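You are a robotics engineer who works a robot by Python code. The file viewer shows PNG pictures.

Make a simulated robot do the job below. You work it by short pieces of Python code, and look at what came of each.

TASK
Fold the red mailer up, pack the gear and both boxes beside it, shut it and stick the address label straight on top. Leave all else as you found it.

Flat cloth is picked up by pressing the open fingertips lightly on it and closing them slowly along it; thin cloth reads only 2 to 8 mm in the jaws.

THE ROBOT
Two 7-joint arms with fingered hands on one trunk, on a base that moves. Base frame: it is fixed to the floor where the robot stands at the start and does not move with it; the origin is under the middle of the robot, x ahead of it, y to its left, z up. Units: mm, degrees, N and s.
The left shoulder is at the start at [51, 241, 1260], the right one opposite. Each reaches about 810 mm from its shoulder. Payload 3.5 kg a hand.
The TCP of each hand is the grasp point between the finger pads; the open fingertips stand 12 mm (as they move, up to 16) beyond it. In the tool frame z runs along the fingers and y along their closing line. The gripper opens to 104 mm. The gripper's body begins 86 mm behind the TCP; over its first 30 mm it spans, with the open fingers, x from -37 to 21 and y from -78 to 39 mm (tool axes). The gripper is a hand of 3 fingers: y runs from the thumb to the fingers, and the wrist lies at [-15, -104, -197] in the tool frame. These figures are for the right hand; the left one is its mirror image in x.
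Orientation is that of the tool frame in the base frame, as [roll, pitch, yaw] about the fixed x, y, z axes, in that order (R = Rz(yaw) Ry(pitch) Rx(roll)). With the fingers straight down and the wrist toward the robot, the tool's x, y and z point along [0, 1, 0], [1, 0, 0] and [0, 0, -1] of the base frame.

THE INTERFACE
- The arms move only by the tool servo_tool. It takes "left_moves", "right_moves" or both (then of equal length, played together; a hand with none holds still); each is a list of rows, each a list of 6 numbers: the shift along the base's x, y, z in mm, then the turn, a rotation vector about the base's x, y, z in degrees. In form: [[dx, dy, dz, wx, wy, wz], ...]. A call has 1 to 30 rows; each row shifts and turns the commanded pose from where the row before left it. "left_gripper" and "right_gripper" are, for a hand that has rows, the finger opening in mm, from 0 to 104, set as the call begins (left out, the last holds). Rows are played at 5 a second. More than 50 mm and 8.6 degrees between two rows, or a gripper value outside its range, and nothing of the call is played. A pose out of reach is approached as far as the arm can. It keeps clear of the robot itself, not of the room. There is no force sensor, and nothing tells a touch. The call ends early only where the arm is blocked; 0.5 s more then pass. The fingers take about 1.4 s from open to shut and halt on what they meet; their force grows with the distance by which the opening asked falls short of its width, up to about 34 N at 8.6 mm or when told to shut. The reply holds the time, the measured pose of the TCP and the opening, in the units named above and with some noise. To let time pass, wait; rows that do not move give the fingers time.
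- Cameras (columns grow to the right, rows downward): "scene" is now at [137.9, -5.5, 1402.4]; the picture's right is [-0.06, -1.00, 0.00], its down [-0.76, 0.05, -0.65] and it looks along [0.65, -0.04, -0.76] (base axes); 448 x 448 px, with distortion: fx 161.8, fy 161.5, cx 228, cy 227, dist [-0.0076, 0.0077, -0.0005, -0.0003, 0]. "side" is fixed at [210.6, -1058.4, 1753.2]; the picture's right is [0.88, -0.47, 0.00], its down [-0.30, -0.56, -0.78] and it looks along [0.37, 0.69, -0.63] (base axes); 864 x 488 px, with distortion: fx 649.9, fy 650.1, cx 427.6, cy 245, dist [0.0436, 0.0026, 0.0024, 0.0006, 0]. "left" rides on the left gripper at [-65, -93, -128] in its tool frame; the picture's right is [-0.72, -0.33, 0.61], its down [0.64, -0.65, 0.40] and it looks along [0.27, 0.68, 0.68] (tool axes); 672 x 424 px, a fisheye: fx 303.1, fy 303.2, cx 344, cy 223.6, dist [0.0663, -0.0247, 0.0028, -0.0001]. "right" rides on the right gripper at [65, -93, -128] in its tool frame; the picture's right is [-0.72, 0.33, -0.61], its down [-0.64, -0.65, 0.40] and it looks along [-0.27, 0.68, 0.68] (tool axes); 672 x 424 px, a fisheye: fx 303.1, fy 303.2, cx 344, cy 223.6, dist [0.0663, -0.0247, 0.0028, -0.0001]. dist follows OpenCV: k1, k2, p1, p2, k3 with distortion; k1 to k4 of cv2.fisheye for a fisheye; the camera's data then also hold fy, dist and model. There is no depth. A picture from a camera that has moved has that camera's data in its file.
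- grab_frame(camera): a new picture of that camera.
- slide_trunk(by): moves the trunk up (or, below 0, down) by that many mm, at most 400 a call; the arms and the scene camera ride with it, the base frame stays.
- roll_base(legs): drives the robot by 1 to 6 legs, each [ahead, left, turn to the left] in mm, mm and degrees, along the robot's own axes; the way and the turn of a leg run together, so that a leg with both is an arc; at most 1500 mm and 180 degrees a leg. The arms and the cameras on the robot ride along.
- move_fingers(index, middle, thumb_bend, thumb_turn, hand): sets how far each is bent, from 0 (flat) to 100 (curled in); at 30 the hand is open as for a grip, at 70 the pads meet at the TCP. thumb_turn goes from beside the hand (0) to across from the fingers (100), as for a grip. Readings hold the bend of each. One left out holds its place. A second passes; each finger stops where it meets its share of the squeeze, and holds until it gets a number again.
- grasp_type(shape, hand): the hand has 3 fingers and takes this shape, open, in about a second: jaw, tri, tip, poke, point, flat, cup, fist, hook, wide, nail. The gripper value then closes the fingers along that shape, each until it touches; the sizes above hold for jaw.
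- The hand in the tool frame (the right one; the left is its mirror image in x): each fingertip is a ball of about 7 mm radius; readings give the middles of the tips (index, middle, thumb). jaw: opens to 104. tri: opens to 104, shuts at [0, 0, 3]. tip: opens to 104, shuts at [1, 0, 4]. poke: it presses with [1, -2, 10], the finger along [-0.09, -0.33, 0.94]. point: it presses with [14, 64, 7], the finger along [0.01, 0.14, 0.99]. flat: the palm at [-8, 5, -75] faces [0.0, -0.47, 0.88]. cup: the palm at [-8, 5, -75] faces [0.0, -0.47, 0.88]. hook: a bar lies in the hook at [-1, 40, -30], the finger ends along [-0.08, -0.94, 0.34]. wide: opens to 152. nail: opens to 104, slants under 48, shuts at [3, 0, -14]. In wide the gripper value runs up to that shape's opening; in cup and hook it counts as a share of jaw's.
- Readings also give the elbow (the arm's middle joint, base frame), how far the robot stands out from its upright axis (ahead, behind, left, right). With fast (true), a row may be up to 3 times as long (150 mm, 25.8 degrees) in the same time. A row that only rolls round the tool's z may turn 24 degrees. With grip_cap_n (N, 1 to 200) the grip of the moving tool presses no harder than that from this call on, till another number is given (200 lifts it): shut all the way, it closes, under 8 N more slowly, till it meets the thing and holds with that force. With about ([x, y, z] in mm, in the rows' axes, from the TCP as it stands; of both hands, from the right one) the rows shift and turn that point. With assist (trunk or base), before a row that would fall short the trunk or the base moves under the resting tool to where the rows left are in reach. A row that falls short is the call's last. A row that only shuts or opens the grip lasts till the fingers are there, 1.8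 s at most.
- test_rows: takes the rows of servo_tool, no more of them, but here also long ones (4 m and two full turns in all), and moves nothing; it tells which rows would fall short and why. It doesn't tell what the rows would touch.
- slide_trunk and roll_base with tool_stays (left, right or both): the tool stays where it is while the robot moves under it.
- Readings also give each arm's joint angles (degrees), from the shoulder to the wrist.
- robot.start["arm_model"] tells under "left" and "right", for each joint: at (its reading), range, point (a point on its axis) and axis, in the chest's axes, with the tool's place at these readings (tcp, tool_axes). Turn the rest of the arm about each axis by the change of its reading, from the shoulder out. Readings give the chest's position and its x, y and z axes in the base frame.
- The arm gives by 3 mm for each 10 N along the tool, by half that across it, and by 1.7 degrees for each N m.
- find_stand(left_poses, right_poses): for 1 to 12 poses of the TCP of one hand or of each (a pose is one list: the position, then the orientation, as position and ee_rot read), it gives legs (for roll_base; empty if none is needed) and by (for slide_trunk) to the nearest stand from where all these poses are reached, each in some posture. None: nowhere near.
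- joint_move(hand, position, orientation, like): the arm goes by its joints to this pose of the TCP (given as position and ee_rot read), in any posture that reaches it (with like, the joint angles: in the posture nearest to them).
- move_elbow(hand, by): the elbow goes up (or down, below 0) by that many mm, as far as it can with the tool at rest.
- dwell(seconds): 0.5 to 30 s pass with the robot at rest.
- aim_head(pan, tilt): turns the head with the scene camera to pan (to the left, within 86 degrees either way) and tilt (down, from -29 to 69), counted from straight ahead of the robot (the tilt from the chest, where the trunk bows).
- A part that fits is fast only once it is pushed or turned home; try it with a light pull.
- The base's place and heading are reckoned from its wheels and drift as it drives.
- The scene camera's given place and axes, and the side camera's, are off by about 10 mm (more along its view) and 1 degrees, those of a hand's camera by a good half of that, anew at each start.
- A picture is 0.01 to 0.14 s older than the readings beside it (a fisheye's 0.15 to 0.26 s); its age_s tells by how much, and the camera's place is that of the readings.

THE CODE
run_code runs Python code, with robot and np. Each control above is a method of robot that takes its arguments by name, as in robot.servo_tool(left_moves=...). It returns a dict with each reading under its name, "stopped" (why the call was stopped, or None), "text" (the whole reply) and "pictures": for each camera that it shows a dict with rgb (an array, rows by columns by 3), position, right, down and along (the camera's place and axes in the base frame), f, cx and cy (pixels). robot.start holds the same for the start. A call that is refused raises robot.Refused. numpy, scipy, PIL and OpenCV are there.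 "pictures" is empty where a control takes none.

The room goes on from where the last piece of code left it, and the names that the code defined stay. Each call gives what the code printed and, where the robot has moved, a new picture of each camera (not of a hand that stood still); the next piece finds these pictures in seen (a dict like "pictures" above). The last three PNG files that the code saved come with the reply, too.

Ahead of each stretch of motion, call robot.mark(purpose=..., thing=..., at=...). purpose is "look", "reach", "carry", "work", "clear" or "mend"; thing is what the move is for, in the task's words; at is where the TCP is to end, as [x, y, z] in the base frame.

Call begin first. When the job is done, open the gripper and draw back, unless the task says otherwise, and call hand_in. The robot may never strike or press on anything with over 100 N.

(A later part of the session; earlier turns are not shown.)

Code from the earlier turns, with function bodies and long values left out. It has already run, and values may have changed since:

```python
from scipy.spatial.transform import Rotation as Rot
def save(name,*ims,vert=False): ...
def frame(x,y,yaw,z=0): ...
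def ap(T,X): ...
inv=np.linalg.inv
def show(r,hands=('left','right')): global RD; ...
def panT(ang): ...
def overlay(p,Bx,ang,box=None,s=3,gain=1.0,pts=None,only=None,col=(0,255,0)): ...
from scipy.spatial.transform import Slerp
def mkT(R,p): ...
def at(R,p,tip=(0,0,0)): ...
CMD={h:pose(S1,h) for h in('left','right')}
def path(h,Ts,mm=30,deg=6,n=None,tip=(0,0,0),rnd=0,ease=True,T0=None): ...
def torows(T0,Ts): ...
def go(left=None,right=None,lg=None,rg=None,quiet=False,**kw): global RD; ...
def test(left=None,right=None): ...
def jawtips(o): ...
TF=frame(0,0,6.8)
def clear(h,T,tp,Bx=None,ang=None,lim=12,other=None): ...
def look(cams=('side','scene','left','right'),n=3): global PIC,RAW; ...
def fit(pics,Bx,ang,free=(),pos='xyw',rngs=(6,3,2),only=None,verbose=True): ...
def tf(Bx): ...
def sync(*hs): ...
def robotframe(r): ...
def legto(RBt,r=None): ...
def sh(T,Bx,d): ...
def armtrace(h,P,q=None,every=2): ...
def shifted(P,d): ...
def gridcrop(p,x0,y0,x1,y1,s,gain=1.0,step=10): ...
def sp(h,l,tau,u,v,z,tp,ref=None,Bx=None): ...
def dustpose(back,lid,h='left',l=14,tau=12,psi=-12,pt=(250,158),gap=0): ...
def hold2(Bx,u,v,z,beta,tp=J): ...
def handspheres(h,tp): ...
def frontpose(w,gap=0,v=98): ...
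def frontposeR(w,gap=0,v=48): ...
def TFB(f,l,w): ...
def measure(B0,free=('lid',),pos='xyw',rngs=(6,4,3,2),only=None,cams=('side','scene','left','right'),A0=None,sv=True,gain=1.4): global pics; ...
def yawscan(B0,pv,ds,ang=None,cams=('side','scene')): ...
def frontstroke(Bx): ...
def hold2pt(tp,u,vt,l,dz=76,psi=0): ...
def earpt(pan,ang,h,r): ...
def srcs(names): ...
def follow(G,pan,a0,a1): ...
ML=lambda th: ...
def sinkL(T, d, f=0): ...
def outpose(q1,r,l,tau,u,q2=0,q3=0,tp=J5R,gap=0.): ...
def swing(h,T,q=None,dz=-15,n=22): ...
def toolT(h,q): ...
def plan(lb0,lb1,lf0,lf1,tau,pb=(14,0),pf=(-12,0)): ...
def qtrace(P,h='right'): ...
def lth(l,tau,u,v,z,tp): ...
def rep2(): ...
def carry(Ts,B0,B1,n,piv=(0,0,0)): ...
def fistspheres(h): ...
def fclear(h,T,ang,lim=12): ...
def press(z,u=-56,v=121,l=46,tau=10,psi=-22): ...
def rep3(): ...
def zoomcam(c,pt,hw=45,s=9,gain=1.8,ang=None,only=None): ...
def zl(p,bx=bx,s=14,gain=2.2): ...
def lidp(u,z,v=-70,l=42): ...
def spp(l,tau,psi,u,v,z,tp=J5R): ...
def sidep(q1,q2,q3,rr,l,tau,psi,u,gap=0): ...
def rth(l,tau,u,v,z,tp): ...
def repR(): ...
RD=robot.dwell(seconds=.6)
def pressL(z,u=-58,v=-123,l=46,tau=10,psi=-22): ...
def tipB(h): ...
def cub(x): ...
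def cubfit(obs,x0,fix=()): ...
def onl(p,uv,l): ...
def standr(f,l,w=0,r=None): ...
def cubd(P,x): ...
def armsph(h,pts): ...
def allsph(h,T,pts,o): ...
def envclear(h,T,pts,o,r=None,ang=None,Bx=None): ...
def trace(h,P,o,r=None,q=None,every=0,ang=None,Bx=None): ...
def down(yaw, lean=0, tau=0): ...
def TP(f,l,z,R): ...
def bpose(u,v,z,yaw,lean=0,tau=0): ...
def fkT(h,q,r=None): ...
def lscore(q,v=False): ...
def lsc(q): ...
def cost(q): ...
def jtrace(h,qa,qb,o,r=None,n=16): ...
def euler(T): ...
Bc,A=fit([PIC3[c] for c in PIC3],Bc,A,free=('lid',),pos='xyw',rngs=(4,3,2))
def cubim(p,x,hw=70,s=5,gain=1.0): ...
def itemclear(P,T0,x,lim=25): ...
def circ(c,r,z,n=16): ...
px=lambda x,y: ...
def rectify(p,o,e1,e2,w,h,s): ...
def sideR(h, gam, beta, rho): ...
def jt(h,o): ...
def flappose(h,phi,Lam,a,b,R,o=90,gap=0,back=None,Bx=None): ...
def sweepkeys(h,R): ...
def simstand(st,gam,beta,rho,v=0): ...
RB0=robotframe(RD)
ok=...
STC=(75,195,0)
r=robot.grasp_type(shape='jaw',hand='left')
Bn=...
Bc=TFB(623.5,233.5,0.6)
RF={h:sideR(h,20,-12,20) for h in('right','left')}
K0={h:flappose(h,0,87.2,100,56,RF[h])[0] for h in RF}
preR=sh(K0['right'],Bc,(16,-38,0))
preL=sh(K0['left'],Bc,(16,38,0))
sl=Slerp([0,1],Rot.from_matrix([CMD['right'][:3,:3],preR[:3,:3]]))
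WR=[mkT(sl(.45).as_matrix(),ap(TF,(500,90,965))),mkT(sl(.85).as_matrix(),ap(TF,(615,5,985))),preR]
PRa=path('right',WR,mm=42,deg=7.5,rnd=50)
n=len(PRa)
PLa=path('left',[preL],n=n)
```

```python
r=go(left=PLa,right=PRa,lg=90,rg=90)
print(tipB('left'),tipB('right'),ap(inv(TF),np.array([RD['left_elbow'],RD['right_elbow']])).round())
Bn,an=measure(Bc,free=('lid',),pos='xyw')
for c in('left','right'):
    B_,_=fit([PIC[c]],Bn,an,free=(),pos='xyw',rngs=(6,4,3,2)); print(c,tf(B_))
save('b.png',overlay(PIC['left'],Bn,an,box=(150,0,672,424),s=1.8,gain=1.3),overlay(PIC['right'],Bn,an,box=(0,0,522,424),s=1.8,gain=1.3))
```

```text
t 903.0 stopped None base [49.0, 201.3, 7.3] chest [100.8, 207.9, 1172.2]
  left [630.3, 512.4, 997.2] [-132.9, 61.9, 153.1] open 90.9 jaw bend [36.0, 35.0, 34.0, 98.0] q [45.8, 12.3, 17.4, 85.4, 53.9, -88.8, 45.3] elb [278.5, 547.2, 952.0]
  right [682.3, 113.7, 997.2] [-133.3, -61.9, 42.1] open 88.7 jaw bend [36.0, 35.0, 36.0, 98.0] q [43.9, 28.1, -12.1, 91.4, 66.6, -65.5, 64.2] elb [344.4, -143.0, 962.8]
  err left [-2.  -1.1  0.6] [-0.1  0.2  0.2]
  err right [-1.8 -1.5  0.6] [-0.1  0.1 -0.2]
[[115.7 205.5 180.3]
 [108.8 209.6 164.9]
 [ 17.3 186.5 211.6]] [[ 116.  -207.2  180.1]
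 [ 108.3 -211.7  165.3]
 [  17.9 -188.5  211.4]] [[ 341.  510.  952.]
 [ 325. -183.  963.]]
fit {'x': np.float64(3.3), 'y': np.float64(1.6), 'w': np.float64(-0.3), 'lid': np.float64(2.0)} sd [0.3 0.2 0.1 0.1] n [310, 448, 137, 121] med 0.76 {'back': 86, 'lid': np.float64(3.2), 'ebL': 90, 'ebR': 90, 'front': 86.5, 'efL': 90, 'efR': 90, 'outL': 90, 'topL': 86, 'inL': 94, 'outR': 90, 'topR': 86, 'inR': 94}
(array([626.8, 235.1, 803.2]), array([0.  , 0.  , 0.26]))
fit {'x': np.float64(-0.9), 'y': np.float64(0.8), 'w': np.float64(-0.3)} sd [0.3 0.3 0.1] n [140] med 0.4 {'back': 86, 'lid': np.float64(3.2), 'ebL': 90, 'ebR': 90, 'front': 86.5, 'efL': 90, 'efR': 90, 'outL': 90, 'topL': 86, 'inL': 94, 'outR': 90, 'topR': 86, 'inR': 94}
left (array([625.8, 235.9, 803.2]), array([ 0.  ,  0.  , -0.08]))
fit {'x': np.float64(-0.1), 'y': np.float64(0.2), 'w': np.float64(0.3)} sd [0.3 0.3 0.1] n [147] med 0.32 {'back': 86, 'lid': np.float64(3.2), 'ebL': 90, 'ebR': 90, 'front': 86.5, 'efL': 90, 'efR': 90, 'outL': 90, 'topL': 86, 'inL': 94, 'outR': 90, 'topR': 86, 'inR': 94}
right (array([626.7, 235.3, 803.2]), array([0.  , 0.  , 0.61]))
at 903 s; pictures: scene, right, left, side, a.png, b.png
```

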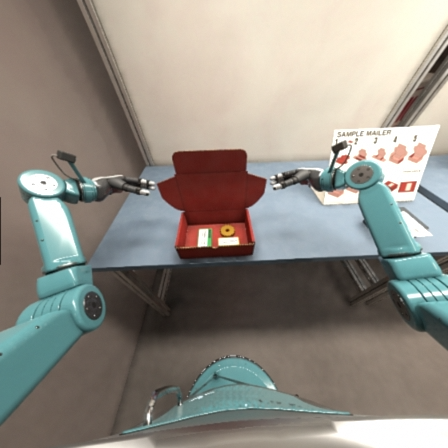

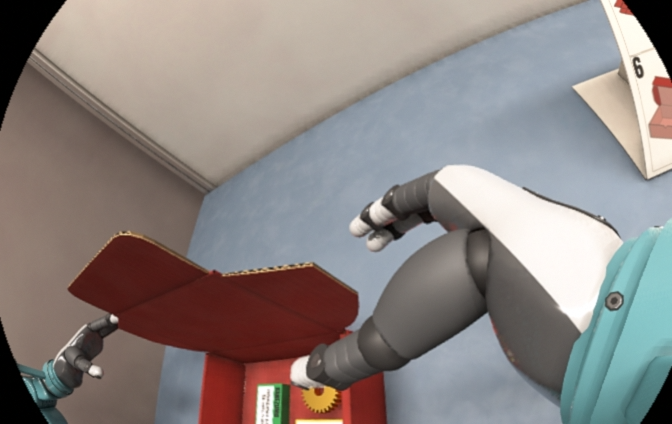

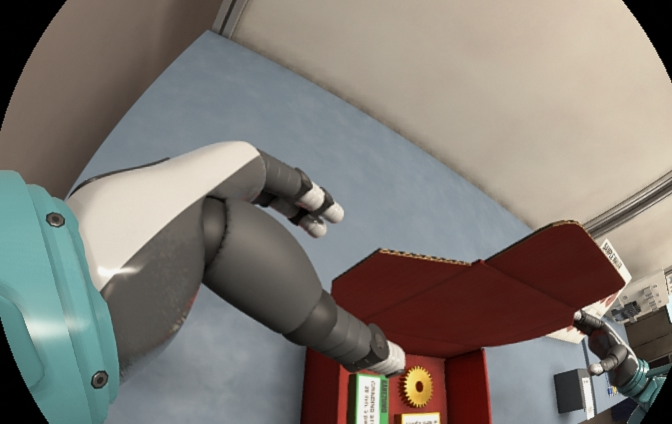

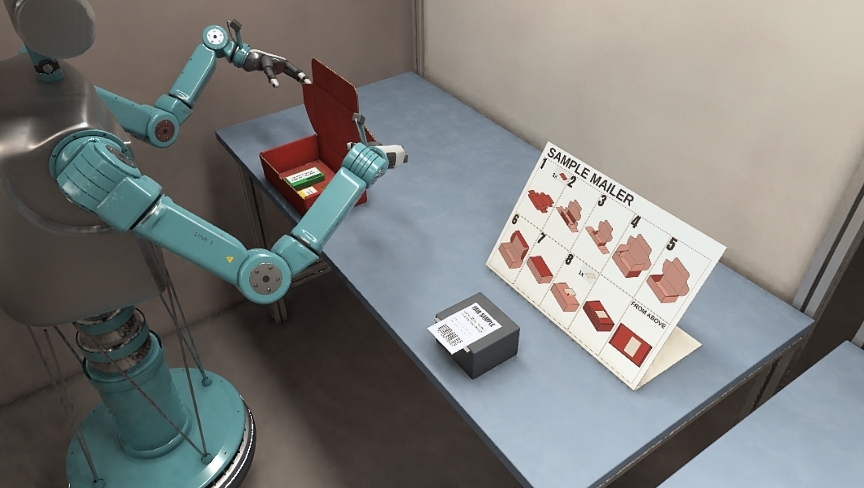

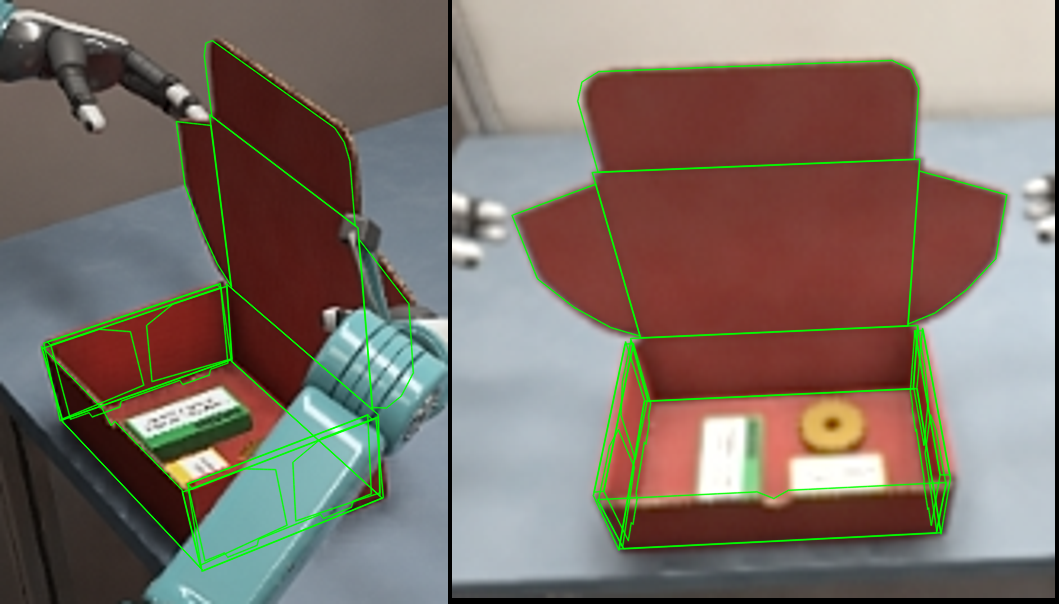

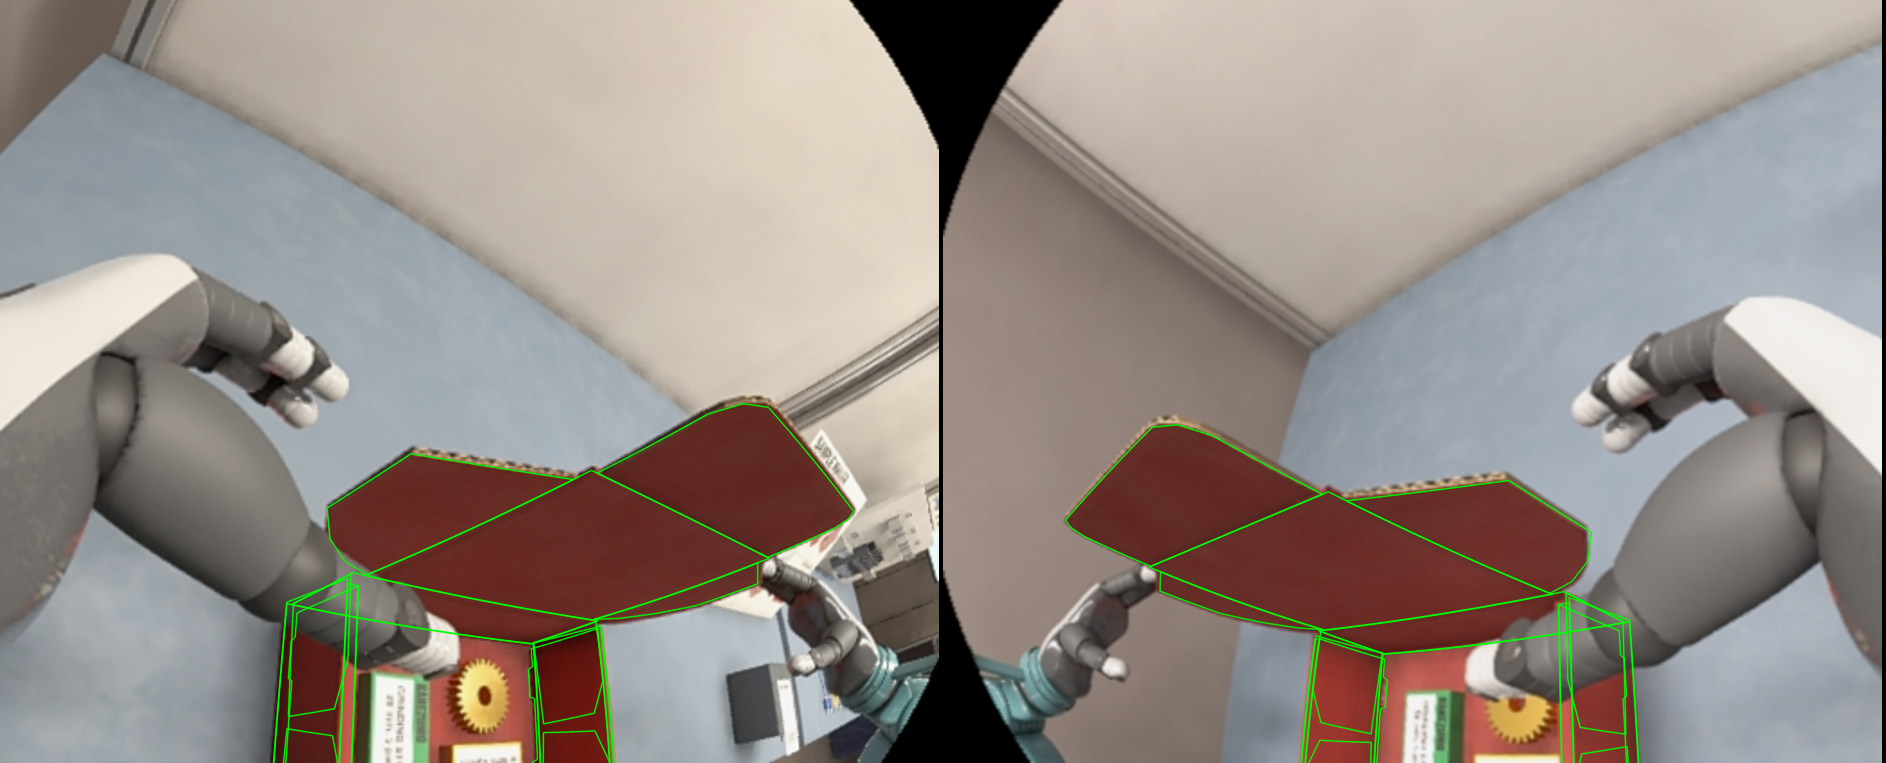

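```python
Bc=TFB(625.5,235,0.3); Bi=inv(Bc); A['lid']=3.0
def fl(h,phi): return flappose(h,phi,np.interp(phi,[0,25,97],[89,100,108]),100,np.interp(phi,[0,97],[55,42]),RF[h])[0]
PP={}
for h,s in(('right',-1),('left',1)):
    PP[h]=path(h,[sh(fl(h,0),Bc,(12,s*2,0))]+[fl(h,p) for p in(0,10,20,30,40,50)],mm=13,n=11,rnd=5)
test(PP['left']+[fl('left',p) for p in(70,97)]+[flappose('left',97,L,105,42,RF['left'])[0] for L in(123,138)],PP['right']+[fl('right',p) for p in(70,97)]+[flappose('right',97,L,105,42,RF['right'])[0] for L in(123,138)])
robot.mark(purpose='work',thing='dust flaps of the red mailer (fold them in)',at=[float(x) for x in fl('right',97)[:3,3]])
r=go(left=PP['left'],right=PP['right'])
print(tipB('left'),tipB('right'))
a0=dict(A,back=88,lid=15,dustL=50,dustR=50)
Bn,an=measure(Bc,free=('lid','dustL','dustR'),pos='xyw',A0=a0,rngs=(10,7,4,3,2))
save('b.png',overlay(PIC['left'],Bn,an,box=(150,0,672,424),s=1.8,gain=1.3),overlay(PIC['right'],Bn,an,box=(0,0,522,424),s=1.8,gain=1.3))
```

```text
left every row is in reach
left fingertips at the last pose, as now bent (base frame): [[553.0, 420.0, 923.0], [546.0, 424.0, 908.0], [457.0, 390.0, 953.0]]
right every row is in reach
right fingertips at the last pose, as now bent (base frame): [[582.0, 188.0, 921.0], [576.0, 182.0, 906.0], [482.0, 193.0, 952.0]]
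t 905.7 stopped None base [49.0, 201.3, 7.3] chest [101.0, 207.9, 1172.3]
  left [554.6, 449.7, 988.5] [-133.2, 61.9, 152.4] open 91.0 jaw bend [36.0, 35.0, 34.0, 98.0] q [28.6, 13.8, 11.4, 111.7, 57.5, -86.1, 59.4] elb [202.9, 539.0, 902.8]
  right [591.4, 161.6, 986.5] [-133.3, -61.9, 42.1] open 88.3 jaw bend [36.0, 36.0, 36.0, 98.0] q [30.0, 28.0, -13.1, 116.2, 55.5, -65.7, 80.0] elb [292.0, -145.8, 930.3]
  err left [0.5 1.  0.4] [0.  0.1 0.1]
  err right [ 1.5  0.7 -1.6] [-0.1  0.1  0.1]
[[ 29.8 151.4 171.7]
 [ 22.9 155.5 156.3]
 [-68.7 132.6 202.8]] [[  30.8 -149.3  169.4]
 [  23.1 -153.8  154.6]
 [ -67.4 -131.2  200.7]]
fit {'x': np.float64(-10.1), 'y': np.float64(1.5), 'w': np.float64(-0.2), 'lid': np.float64(5.1), 'dustL': np.float64(-24.0), 'dustR': np.float64(-21.2)} sd [0.5 0.3 0.3 0.2 1.5 1.2] n [268, 289, 92, 91] med 0.84 {'back': 88, 'lid': np.float64(20.1), 'ebL': 90, 'ebR': 90, 'front': 86.5, 'efL': 90, 'efR': 90, 'outL': 90, 'topL': 86, 'inL': 94, 'outR': 90, 'topR': 86, 'inR': 94, 'dustL': np.float64(26.0), 'dustR': np.float64(28.8)}
(array([615.3, 236.5, 803.2]), array([0.  , 0.  , 0.15]))
at 906 s; pictures: scene, right, left, side, a.png, b.png
```

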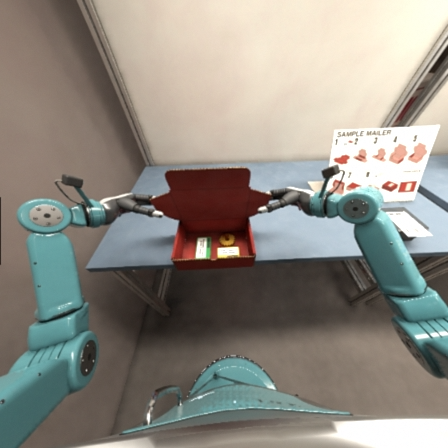

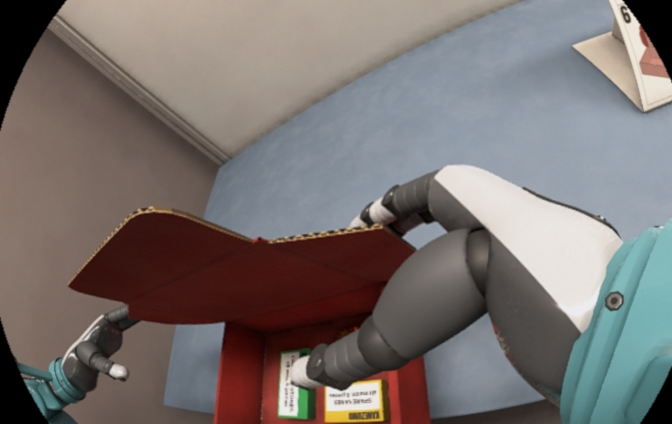

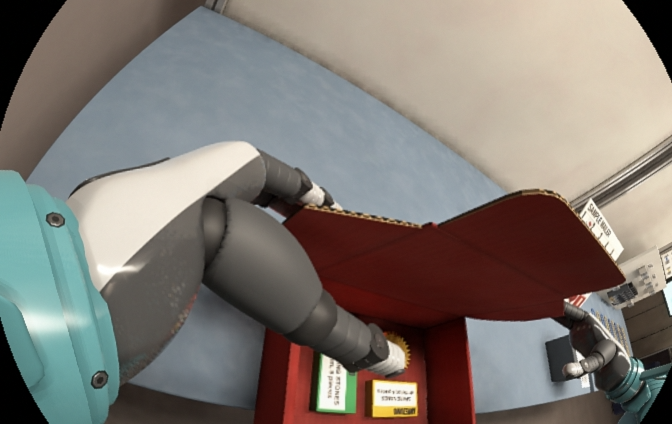

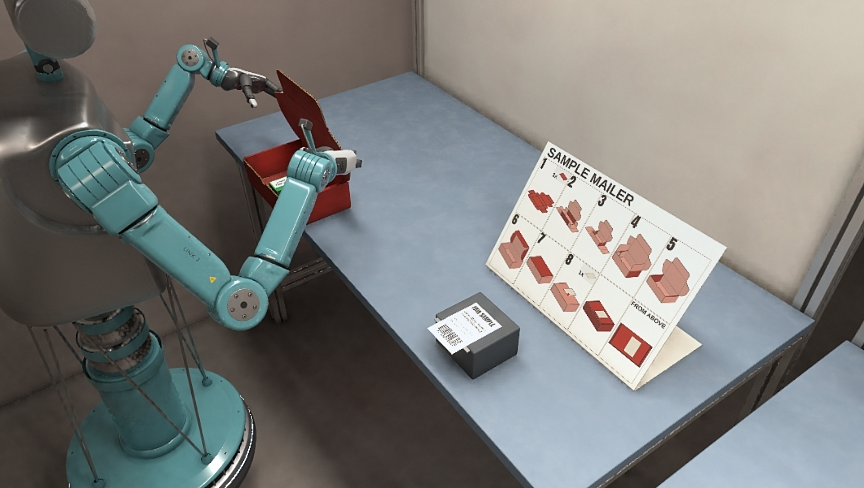

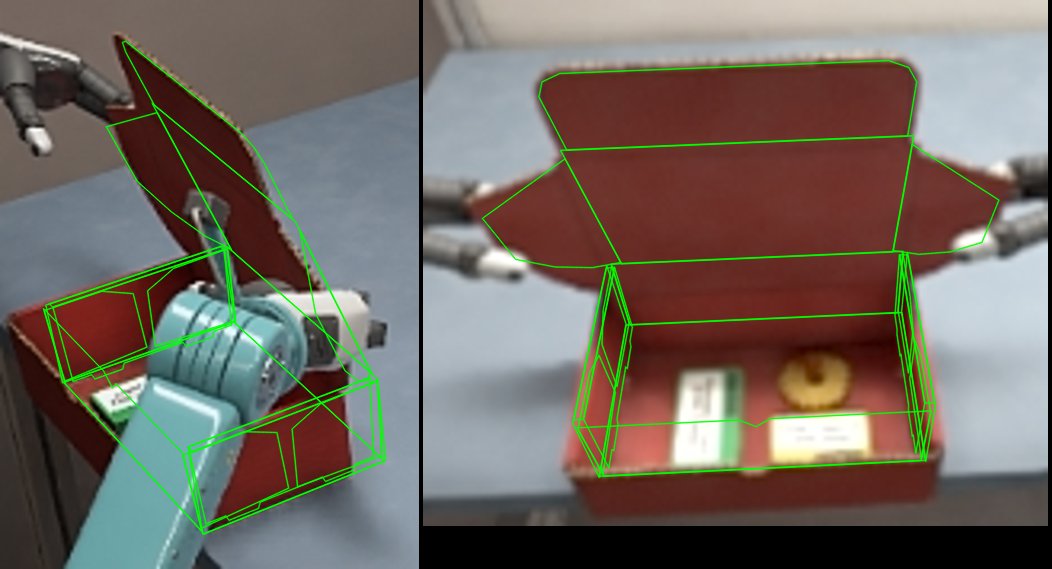

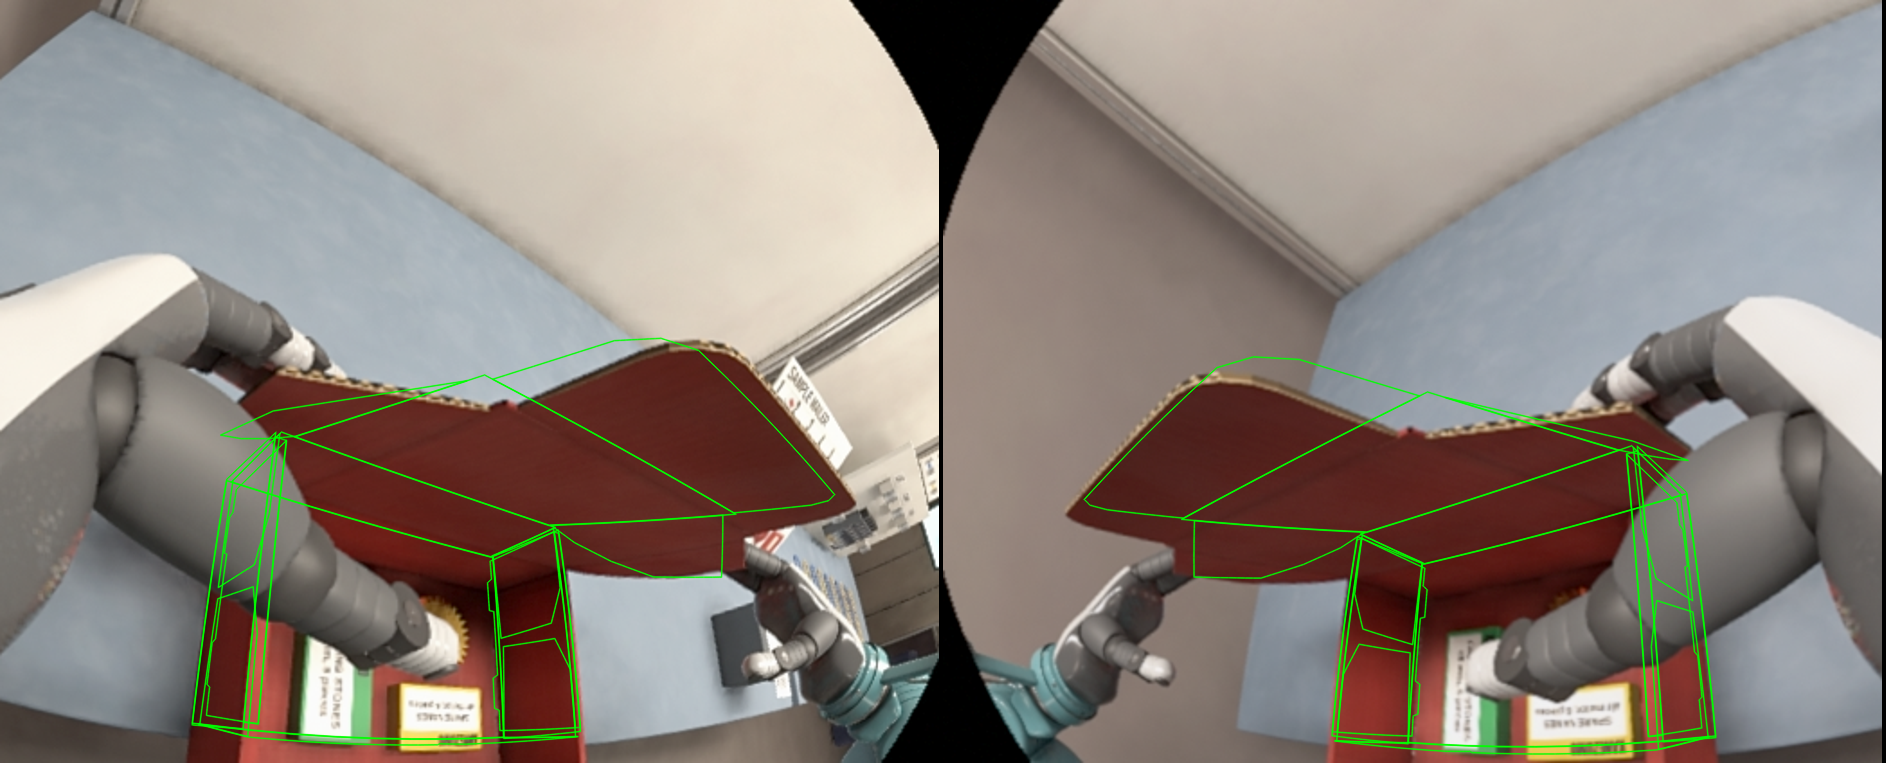

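```python
a0=dict(A,back=88,lid=10,dustL=5,dustR=5)
pics=[PIC[c] for c in PIC]
Bn,an=fit(pics,TFB(582,236,0),a0,free=('lid','dustL','dustR'),pos='xyw',rngs=(10,7,4,3,2)); print(tf(Bn))
Bn2,an2=fit(pics,Bn,an,free=('lid','back','dustL','dustR'),pos='xyzpw',rngs=(4,3,2)); print(tf(Bn2))
save('a.png',overlay(PIC['side'],Bn,an,s=3.2),overlay(PIC['scene'],Bn,an,s=4.5,gain=1.3))
save('b.png',overlay(PIC['left'],Bn,an,box=(150,0,672,424),s=1.8,gain=1.3),overlay(PIC['right'],Bn,an,box=(0,0,522,424),s=1.8,gain=1.3))
```

```text
fit {'x': np.float64(1.5), 'y': np.float64(0.6), 'w': np.float64(0.0), 'lid': np.float64(4.1), 'dustL': np.float64(2.9), 'dustR': np.float64(2.8)} sd [0.4 0.2 0.1 0.2 0.7 0.7] n [316, 421, 99, 126] med 0.9 {'back': 88, 'lid': np.float64(14.1), 'ebL': 90, 'ebR': 90, 'front': 86.5, 'efL': 90, 'efR': 90, 'outL': 90, 'topL': 86, 'inL': 94, 'outR': 90, 'topR': 86, 'inR': 94, 'dustL': np.float64(7.9), 'dustR': np.float64(7.8)}
(array([583.5, 236.6, 803.2]), array([0.  , 0.  , 0.05]))
fit {'x': np.float64(-1.3), 'y': np.float64(-0.3), 'z': np.float64(1.2), 'p': np.float64(-0.2), 'w': np.float64(-0.5), 'lid': np.float64(8.0), 'back': np.float64(-6.6), 'dustL': np.float64(5.2), 'dustR': np.float64(2.8)} sd [0.5 0.2 0.3 0.3 0.2 0.9 0.8 1.  0.7] n [341, 439, 111, 130] med 0.75 {'back': np.float64(81.4), 'lid': np.float64(22.1), 'ebL': 90, 'ebR': 90, 'front': 86.5, 'efL': 90, 'efR': 90, 'outL': 90, 'topL': 86, 'inL': 94, 'outR': 90, 'topR': 86, 'inR': 94, 'dustL': np.float64(13.1), 'dustR': np.float64(10.5)}
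(array([582.2, 236.2, 804.4]), array([ 0.  , -0.17, -0.41]))
at 906 s; pictures: a.png, b.png
```

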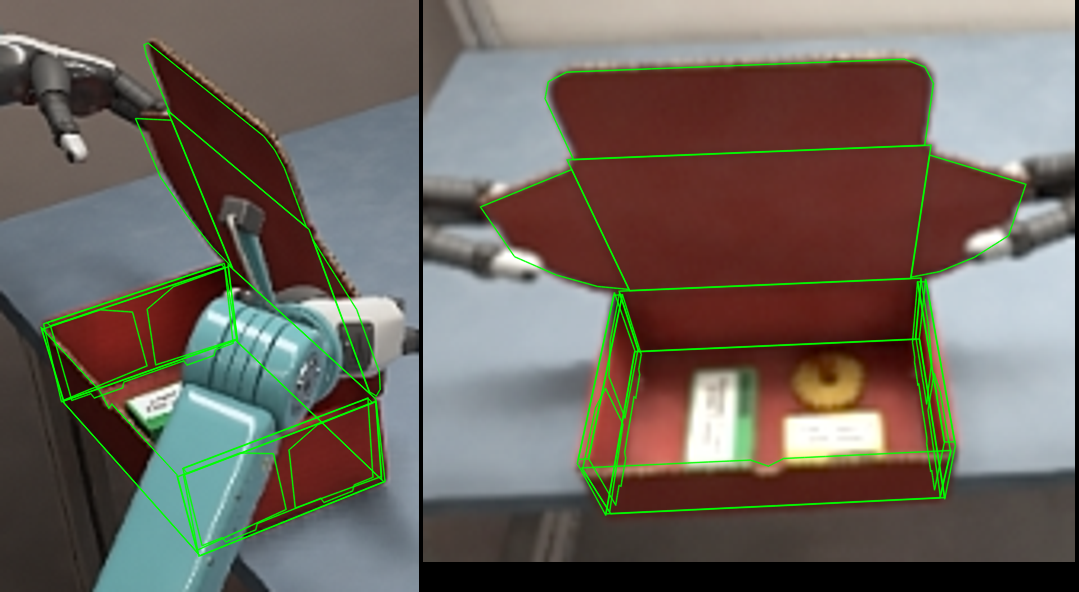

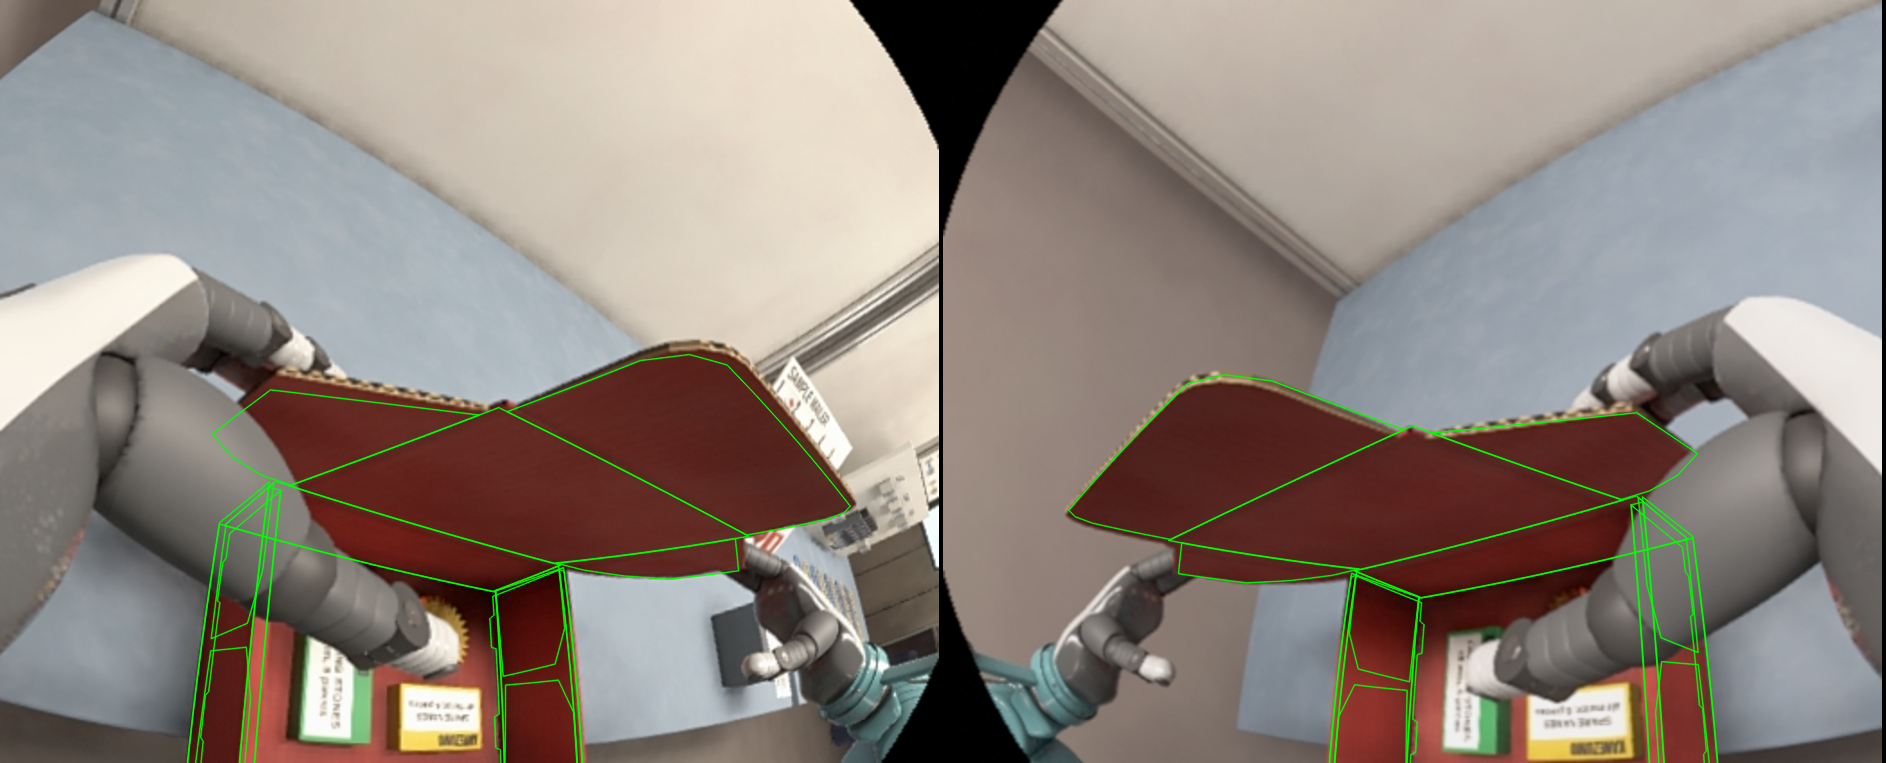

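```python
Bc=TFB(583.2,236.4,0); Bi=inv(Bc); A.update(back=86.5,lid=15.5,dustL=9,dustR=9)
def pinchR(h,M,gam,skew):
    s=-1 if h=='right' else 1
    ea=M[:3,0]; eb=s*M[:3,1]; n=-M[:3,2]; g=np.radians(gam); d=np.radians(skew)
    z0=-(np.cos(g)*eb+np.sin(g)*ea); z=np.cos(d)*z0-np.sin(d)*n; y=np.cos(d)*n+np.sin(d)*z0
    return np.c_[np.cross(y,z),y,z]
def pinchpose(h,phi,Lam,gam,skew,a=104,b=46,Bx=None,back=87,off=0):
    n='dustR' if h=='right' else 'dustL'; s=-1 if h=='right' else 1
    ang=dict(A,back=back,lid=Lam-back,dustL=phi,dustR=phi); M=panT(ang)[n]
    return (Bc if Bx is None else Bx)@at(pinchR(h,M,gam,skew),ap(M,[152+a,s*(114+b),-1-off]),(0,0,3.3)),ang
def foldkeys(h,gam,sk,du=45):
    K=[]
    for phi in(5,15,25,35,45,55,65,75,85,95): K.append(pinchpose(h,phi,95,gam,np.interp(phi,[5,30,95],[0,0,sk]),Bx=Bc@frame(du*np.sin(np.radians(min(phi,90))),0,0)))
    for Lam in(102,109,116,123,130,138): K.append(pinchpose(h,95,Lam,gam,sk,Bx=Bc@frame(du,0,0)))
    return K
for gam,sk in((45,24),(60,24),(68,28)):
    print('gam',gam,sk); EL={}
    for h in('right','left'):
        K=foldkeys(h,gam,sk); q=trace(h,path(h,[K[0][0]],mm=15,deg=5),90,ang=dict(A,lid=-60)); q=trace(h,[k[0] for k in K],4,q=q,every=3 if gam==60 else 0,ang=dict(A,lid=-60))
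    Bx=Bc@frame(45,0,0)
    for i in(9,15):
        TR,ang=foldkeys('right',gam,sk)[i]; TL=foldkeys('left',gam,sk)[i][0]; print('  ',clear('right',TR,jawtips(4),Bx,ang,lim=25,other=(TL,jawtips(4))))
```

```text
gam 45 24
right 9 ikerr 0.0 margin [ 97.  51. 123.  28. 109.  49.  94.] |q6|min 63.0 maxstep 3.0 q [ 43.  32. -24. 108.  48. -63.  55.] {'box': (52, 'middle3', 'dustR', 8)}
right 16 ikerr 2.8 margin [71. 15. 95. 24. 74. 11.  0.] |q6|min 51.0 maxstep 26.0 q [  5.  -5. -35. 101. -90. -51. 172.] {'table': (74, 'palm', 15), 'box': (-2, 'palm', 'front', 15)}
left 9 ikerr 0.0 margin [ 95.  37. 136.  33. 107.  29. 115.] |q6|min 78.0 maxstep 3.0 q [ 38.  21.   1. 103.  52. -78.  31.] {'box': (52, 'middle3', 'dustL', 8)}
left 16 ikerr 0.0 margin [ 66.   8. 123.  22.  80.  22.   1.] |q6|min 40.0 maxstep 27.0 q [  0.   1. -24. 108. -84. -40. 171.] {'table': (74, 'palm', 15), 'box': (-2, 'palm', 'front', 15)}
   {'dustR': (0, 'thumb3')}
   {'front': (19, 'thumb1'), 'efR': (18, 'middle3'), 'dustR': (0, 'thumb3'), 'outR': (14, 'middle3'), 'topR': (14, 'middle3'), 'inR': (15, 'middle3')}
gam 60 24
right 11 ikerr 0.0 margin [ 97.  52. 115.  28. 109.  39.  93.] |q6|min 66.0 maxstep 2.0 q [ 52.  31. -32. 109.  39. -76.  58.] {'box': (54, 'middle3', 'dustR', 9)}
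0 elb [ 348. -187.  991.] wr [ 528.  -27. 1135.] q [ 52.  31. -32. 109.  39. -76.  58.] 0.0 (72, 'middle3', 'dustR') (346, 'middle1')
3 elb [ 357. -134.  970.] wr [ 495.   47. 1133.] q [ 51.  21. -36. 115.  11. -96.  86.] 0.0 (73, 'middle3', 'dustR') (356, 'middle1')
6 elb [373. -69. 968.] wr [ 505.  103. 1146.] q [  53.    8.  -37.  108.   -0. -111.  105.] 0.0 (74, 'middle3', 'dustR') (373, 'middle1')
9 elb [347.  40. 958.] wr [ 515.  151. 1152.] q [  47.  -14.  -25.  100.  -27. -115.  112.] 0.0 (78, 'middle3', 'dustR') (401, 'index1')
12 elb [270.  -5. 895.] wr [ 429.  151. 1064.] q [ 29.  -4. -38. 115. -37. -97. 126.] 0.0 (53, 'middle3', 'inR') (409, 'middle1')
15 elb [211. -61. 873.] wr [379. 151. 945.] q [ 18.   7. -49. 111. -58. -75. 155.] 0.0 (14, 'middle3', 'outR') (405, 'middle1')
right 16 ikerr 0.0 margin [ 84.   9.  98.  28. 106.   0.  17.] |q6|min 75.0 maxstep 16.0 q [ 18.   7. -49. 111. -58. -75. 155.] {'box': (14, 'middle3', 'outR', 15)}
left 11 ikerr 0.0 margin [ 95.  38. 137.  33. 107.  29. 114.] |q6|min 84.0 maxstep 2.0 q [ 43.  24.  -8. 107.  41. -84.  36.] {'box': (54, 'middle3', 'dustL', 9)}
0 elb [320. 556. 956.] wr [ 528.  500. 1135.] q [ 43.  24.  -8. 107.  41. -84.  36.] 0.0 (72, 'middle3', 'dustL') (671, 'index3')
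3 elb [317. 509. 933.] wr [ 495.  426. 1133.] q [ 40.  15. -14. 116.  10. -94.  63.] 0.0 (73, 'middle3', 'dustL') (665, 'thumb3')
6 elb [337. 452. 938.] wr [ 505.  370. 1146.] q [  44.    4.  -17.  113.   -7. -108.   83.] 0.0 (74, 'middle3', 'dustL') (645, 'thumb3')
9 elb [342. 396. 945.] wr [ 515.  322. 1152.] q [  45.   -6.  -18.  107.  -22. -115.  103.] 0.0 (78, 'middle3', 'dustL') (621, 'thumb3')
12 elb [244. 430. 884.] wr [ 429.  322. 1064.] q [ 24.   1. -26. 123. -29. -92. 116.] 0.0 (53, 'middle3', 'inL') (626, 'thumb3')
15 elb [156. 471. 869.] wr [379. 322. 945.] q [  7.  10. -32. 119. -52. -60. 147.] 0.0 (14, 'middle3', 'outL') (626, 'thumb3')
left 16 ikerr 0.0 margin [ 73.  17. 115.  20. 112.   0.  25.] |q6|min 60.0 maxstep 14.0 q [  7.  10. -32. 119. -52. -60. 147.] {'box': (14, 'middle3', 'outL', 15)}
   {'dustR': (0, 'thumb3')}
   {'efR': (17, 'middle3'), 'dustR': (0, 'thumb3'), 'outR': (14, 'middle3'), 'topR': (14, 'middle3'), 'inR': (15, 'middle3')}
gam 68 28
right 12 ikerr 0.0 margin [ 98.  52. 110.  28. 109.  32.  93.] |q6|min 67.0 maxstep 3.0 q [ 57.  30. -37. 109.  36. -83.  59.] {'box': (55, 'middle3', 'dustR', 11)}
right 16 ikerr 0.0 margin [ 97.  35.  70.  25. 128.   0.   0.] |q6|min 83.0 maxstep 17.0 q [ 46.  24. -75. 116. -28. -97. 172.] {'box': (14, 'middle3', 'outR', 15)}
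left 12 ikerr 0.0 margin [ 96.  38. 133.  33. 107.  27. 114.] |q6|min 86.0 maxstep 3.0 q [ 47.  25. -14. 108.  36. -88.  37.] {'box': (55, 'middle3', 'dustL', 11)}
left 16 ikerr 0.0 margin [ 67.   4. 127.  18. 128.   0.  59.] |q6|min 52.0 maxstep 18.0 q [  1.  -9. -15. 124. -36. -52. 113.] {'box': (14, 'middle3', 'outL', 15)}
   {'dustR': (-1, 'thumb3')}
   {'efR': (17, 'middle3'), 'dustR': (-1, 'thumb3'), 'outR': (14, 'middle3'), 'topR': (14, 'middle3'), 'inR': (14, 'middle3')}
at 906 s; pictures: none, as the robot has not moved
```

```python
def foldkeys(h,gam,sk,du=40,Lam=97,phi0=5,phi1=70):
    K=[]
    for phi in np.linspace(phi0,phi1,8): K.append(pinchpose(h,phi,Lam,gam,np.interp(phi,[phi0,30,phi1],[0,0,sk]),a=100,b=47,Bx=Bc@frame(du*(np.sin(np.radians(phi))-np.sin(np.radians(phi0)))/np.sin(np.radians(phi1)),0,0)))
    return K
for gam,sk in((20,28),(30,28)):
    print('gam',gam,sk)
    for h in('right','left'):
        K=foldkeys(h,gam,sk); q=trace(h,path(h,[K[0][0]],mm=15,deg=5),60,ang=dict(A,lid=-60)); q=trace(h,[k[0] for k in K],4,q=q,ang=dict(A,lid=-60))
        R=(Bi@K[-1][0])[:3,:3]; Bx=Bc@frame(37,0,0)
        K2=[flappose(h,p,L,100,44,R,o=2,Bx=Bx) for p,L in((70,97),(85,100),(97,104),(97,116),(97,127),(97,138))]
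        q=trace(h,[k[0] for k in K2],4,q=q,ang=dict(A,lid=-60),every=5)
        tp=jawtips(2); tp[2]=[0,-58,2.5]
        print('    ',[clear(h,k[0],tp,Bx,k[1],lim=18) for k in K2[2::3]])
```

```text
gam 20 28
right 7 ikerr 0.0 margin [ 94.  51. 134.  29.  91.  52.  95.] |q6|min 43.0 maxstep 9.0 q [ 29.  28. -13. 102.  73. -43.  36.] {'box': (55, 'middle2', 'dustR', 6)}
right 8 ikerr 0.0 margin [ 77.   6. 134.  24.  91.  67. 105.] |q6|min 43.0 maxstep 19.0 q [ 11. -17.  -4. 120.   1. -47.  67.] {'box': (65, 'middle2', 'dustR', 0)}
0 elb [186.  46. 883.] wr [ 434.   29. 1012.] q [ 11. -17.  -4. 121.   1. -48.  67.] 0.0 (70, 'middle2', 'dustR') (361, 'middle1')
5 elb [107.  43. 882.] wr [378.  47. 951.] q [ -4. -16.  -9. 122.   1. -34.  67.] 0.0 (17, 'middle3', 'inR') (388, 'middle1')
right 6 ikerr 0.0 margin [ 62.   3. 138.  20. 162.  67. 105.] |q6|min 34.0 maxstep 5.0 q [ -4. -16.  -9. 122.   1. -34.  67.] {'box': (17, 'middle3', 'inR', 5)}
     [{'dustR': (0, 'index3')}, {'dustR': (0, 'index3'), 'outR': (17, 'middle3'), 'topR': (17, 'middle3'), 'inR': (17, 'middle3')}]
left 7 ikerr 0.0 margin [ 94.  35. 132.  33.  92.  31. 116.] |q6|min 71.0 maxstep 7.0 q [ 30.  12.  15.  95.  72. -71.  18.] {'box': (55, 'middle2', 'dustL', 6)}
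left 8 ikerr 0.0 margin [ 82.   2. 130.  23.  92.  44. 126.] |q6|min 56.0 maxstep 11.0 q [ 16. -21.  15. 121.  20. -56.  46.] {'box': (65, 'middle2', 'dustL', 0)}
0 elb [206. 335. 890.] wr [ 434.  444. 1012.] q [ 16. -21.  15. 122.  20. -57.  46.] 0.0 (70, 'middle2', 'dustL') (648, 'thumb3')
5 elb [122. 334. 884.] wr [378. 426. 951.] q [ -1. -20.  10. 124.  27. -45.  41.] 0.0 (17, 'middle3', 'inL') (637, 'thumb3')
left 6 ikerr 0.0 margin [ 65.   0. 132.  18. 137.  58. 126.] |q6|min 45.0 maxstep 5.0 q [ -1. -20.  10. 124.  27. -45.  41.] {'box': (17, 'middle3', 'inL', 5)}
     [{'dustL': (0, 'index3')}, {'dustL': (0, 'index3'), 'outL': (17, 'middle3'), 'topL': (17, 'middle3'), 'inL': (17, 'middle3')}]
gam 30 28
right 7 ikerr 0.0 margin [ 96.  51. 130.  29. 104.  51.  95.] |q6|min 48.0 maxstep 6.0 q [ 33.  31. -17. 106.  60. -48.  46.] {'box': (57, 'middle3', 'dustR', 6)}
right 8 ikerr 0.0 margin [ 84.  16. 130.  22. 104.  50.  88.] |q6|min 48.0 maxstep 18.0 q [ 18.  -7. -12. 122.  -6. -65.  84.] {'box': (67, 'middle2', 'dustR', 0)}
0 elb [225.  -5. 879.] wr [ 443.   34. 1050.] q [ 19.  -7. -12. 123.  -6. -66.  84.] 0.0 (71, 'middle2', 'dustR') (365, 'middle1')
5 elb [141.  -5. 869.] wr [388.  52. 989.] q [  3.  -6. -17. 126. -12. -54.  87.] 0.0 (17, 'middle3', 'topR') (391, 'middle1')
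right 6 ikerr 0.0 margin [ 69.  15. 130.  17. 152.  49.  85.] |q6|min 54.0 maxstep 5.0 q [  3.  -6. -17. 126. -12. -54.  87.] {'box': (17, 'middle3', 'topR', 5)}
     [{'dustR': (0, 'index3')}, {'dustR': (0, 'index3'), 'outR': (18, 'middle3'), 'topR': (17, 'middle3'), 'inR': (17, 'middle3')}]
left 7 ikerr 0.0 margin [ 95.  37. 136.  33. 100.  31. 116.] |q6|min 72.0 maxstep 6.0 q [ 31.  16.  10. 100.  64. -72.  23.] {'box': (57, 'middle3', 'dustL', 6)}
left 8 ikerr 0.0 margin [ 86.   8. 135.  21. 100.  43. 113.] |q6|min 65.0 maxstep 12.0 q [ 20. -15.   9. 123.   9. -69.  59.] {'box': (67, 'middle2', 'dustL', 0)}
0 elb [228. 364. 888.] wr [ 443.  439. 1050.] q [ 20. -15.   9. 124.   9. -70.  59.] 0.0 (71, 'middle2', 'dustL') (648, 'thumb3')
5 elb [140. 352. 878.] wr [388. 421. 989.] q [  3. -16.   6. 128.  11. -58.  56.] 0.0 (17, 'middle3', 'topL') (637, 'thumb3')
left 6 ikerr 0.0 margin [ 69.   6. 138.  15. 153.  45. 113.] |q6|min 58.0 maxstep 5.0 q [  3. -16.   6. 128.  11. -58.  56.] {'box': (17, 'middle3', 'topL', 5)}
     [{'dustL': (0, 'index3')}, {'dustL': (0, 'index3'), 'outL': (18, 'middle3'), 'topL': (17, 'middle3'), 'inL': (17, 'middle3')}]
at 906 s; pictures: none, as the robot has not moved
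```

```python
gam,sk,DU=32,28,82
TT={}
for h in('right','left'):
    K=foldkeys(h,gam,sk,du=DU); P0=path(h,[K[0][0]],mm=18,deg=6,n=8); q=trace(h,P0,60,ang=dict(A,lid=-60)); q=trace(h,[k[0] for k in K],4,q=q,ang=dict(A,lid=-60),every=7)
    R=(Bi@K[-1][0])[:3,:3]; Bx=Bc@frame(DU*.91,0,0)
    K2=[flappose(h,p,L,100,44,R,o=2,Bx=Bx) for p,L in((70,97),(85,100),(97,104),(97,116),(97,127),(97,138))]
    q=trace(h,[k[0] for k in K2],4,q=q,ang=dict(A,lid=-60),every=5); TT[h]=P0+[k[0] for k in K[1:]]+[k[0] for k in K2]
test(TT['left'],TT['right'])
```

```text
right 8 ikerr 0.0 margin [ 96.  51. 130.  28. 106.  51.  94.] |q6|min 50.0 maxstep 5.0 q [ 33.  31. -17. 107.  58. -50.  48.] {'box': (57, 'middle3', 'dustR', 7)}
0 elb [ 282. -193.  942.] wr [ 519.  -93. 1053.] q [ 33.  31. -17. 107.  58. -50.  48.] 0.0 (68, 'middle2', 'dustR') (318, 'middle1')
7 elb [263. -16. 891.] wr [ 485.   36. 1053.] q [ 26.  -4. -12. 114.  -5. -66.  87.] 0.0 (49, 'middle2', 'dustR') (343, 'middle1')
right 8 ikerr 0.0 margin [ 91.  19. 130.  27. 106.  49.  85.] |q6|min 50.0 maxstep 17.0 q [ 26.  -4. -12. 114.  -5. -66.  87.] {'box': (49, 'middle2', 'dustR', 7)}
0 elb [264. -16. 891.] wr [ 484.   35. 1058.] q [ 27.  -4. -12. 114.  -5. -67.  87.] 0.0 (54, 'middle2', 'dustR') (344, 'middle1')
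5 elb [187. -14. 871.] wr [428.  53. 997.] q [ 11.  -4. -17. 119. -11. -58.  90.] 0.0 (17, 'middle3', 'topR') (369, 'middle1')
right 6 ikerr 0.0 margin [ 77.  17. 130.  24. 153.  48.  82.] |q6|min 58.0 maxstep 4.0 q [ 11.  -4. -17. 119. -11. -58.  90.] {'box': (17, 'middle3', 'topR', 5)}
left 8 ikerr 0.0 margin [ 95.  37. 136.  33. 102.  30. 115.] |q6|min 72.0 maxstep 5.0 q [ 32.  16.   9. 101.  62. -72.  24.] {'box': (57, 'middle3', 'dustL', 7)}
0 elb [279. 527. 915.] wr [ 519.  566. 1053.] q [ 32.  16.   9. 101.  62. -72.  24.] 0.0 (68, 'middle2', 'dustL') (675, 'index3')
7 elb [261. 376. 897.] wr [ 485.  437. 1053.] q [ 27. -12.   9. 115.   7. -69.  62.] 0.0 (49, 'middle2', 'dustL') (635, 'thumb3')
left 8 ikerr 0.0 margin [ 91.  11. 137.  29. 102.  43. 110.] |q6|min 65.0 maxstep 13.0 q [ 27. -12.   9. 115.   7. -69.  62.] {'box': (49, 'middle2', 'dustL', 7)}
0 elb [263. 376. 898.] wr [ 484.  438. 1058.] q [ 27. -12.   9. 115.   7. -70.  62.] 0.0 (54, 'middle2', 'dustL') (637, 'thumb3')
5 elb [181. 363. 878.] wr [428. 420. 997.] q [ 11. -14.   6. 122.   8. -60.  60.] 0.0 (17, 'middle3', 'topL') (625, 'thumb3')
left 6 ikerr 0.0 margin [ 77.   8. 138.  22. 156.  45. 110.] |q6|min 60.0 maxstep 5.0 q [ 11. -14.   6. 122.   8. -60.  60.] {'box': (17, 'middle3', 'topL', 5)}
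left every row is in reach
left fingertips at the last pose, as now bent (base frame): [[615.0, 460.0, 911.0], [608.0, 462.0, 895.0], [548.0, 380.0, 923.0]]
right every row is in reach
right fingertips at the last pose, as now bent (base frame): [[650.0, 167.0, 910.0], [644.0, 163.0, 894.0], [566.0, 228.0, 922.0]]
at 906 s; pictures: scene, side
```

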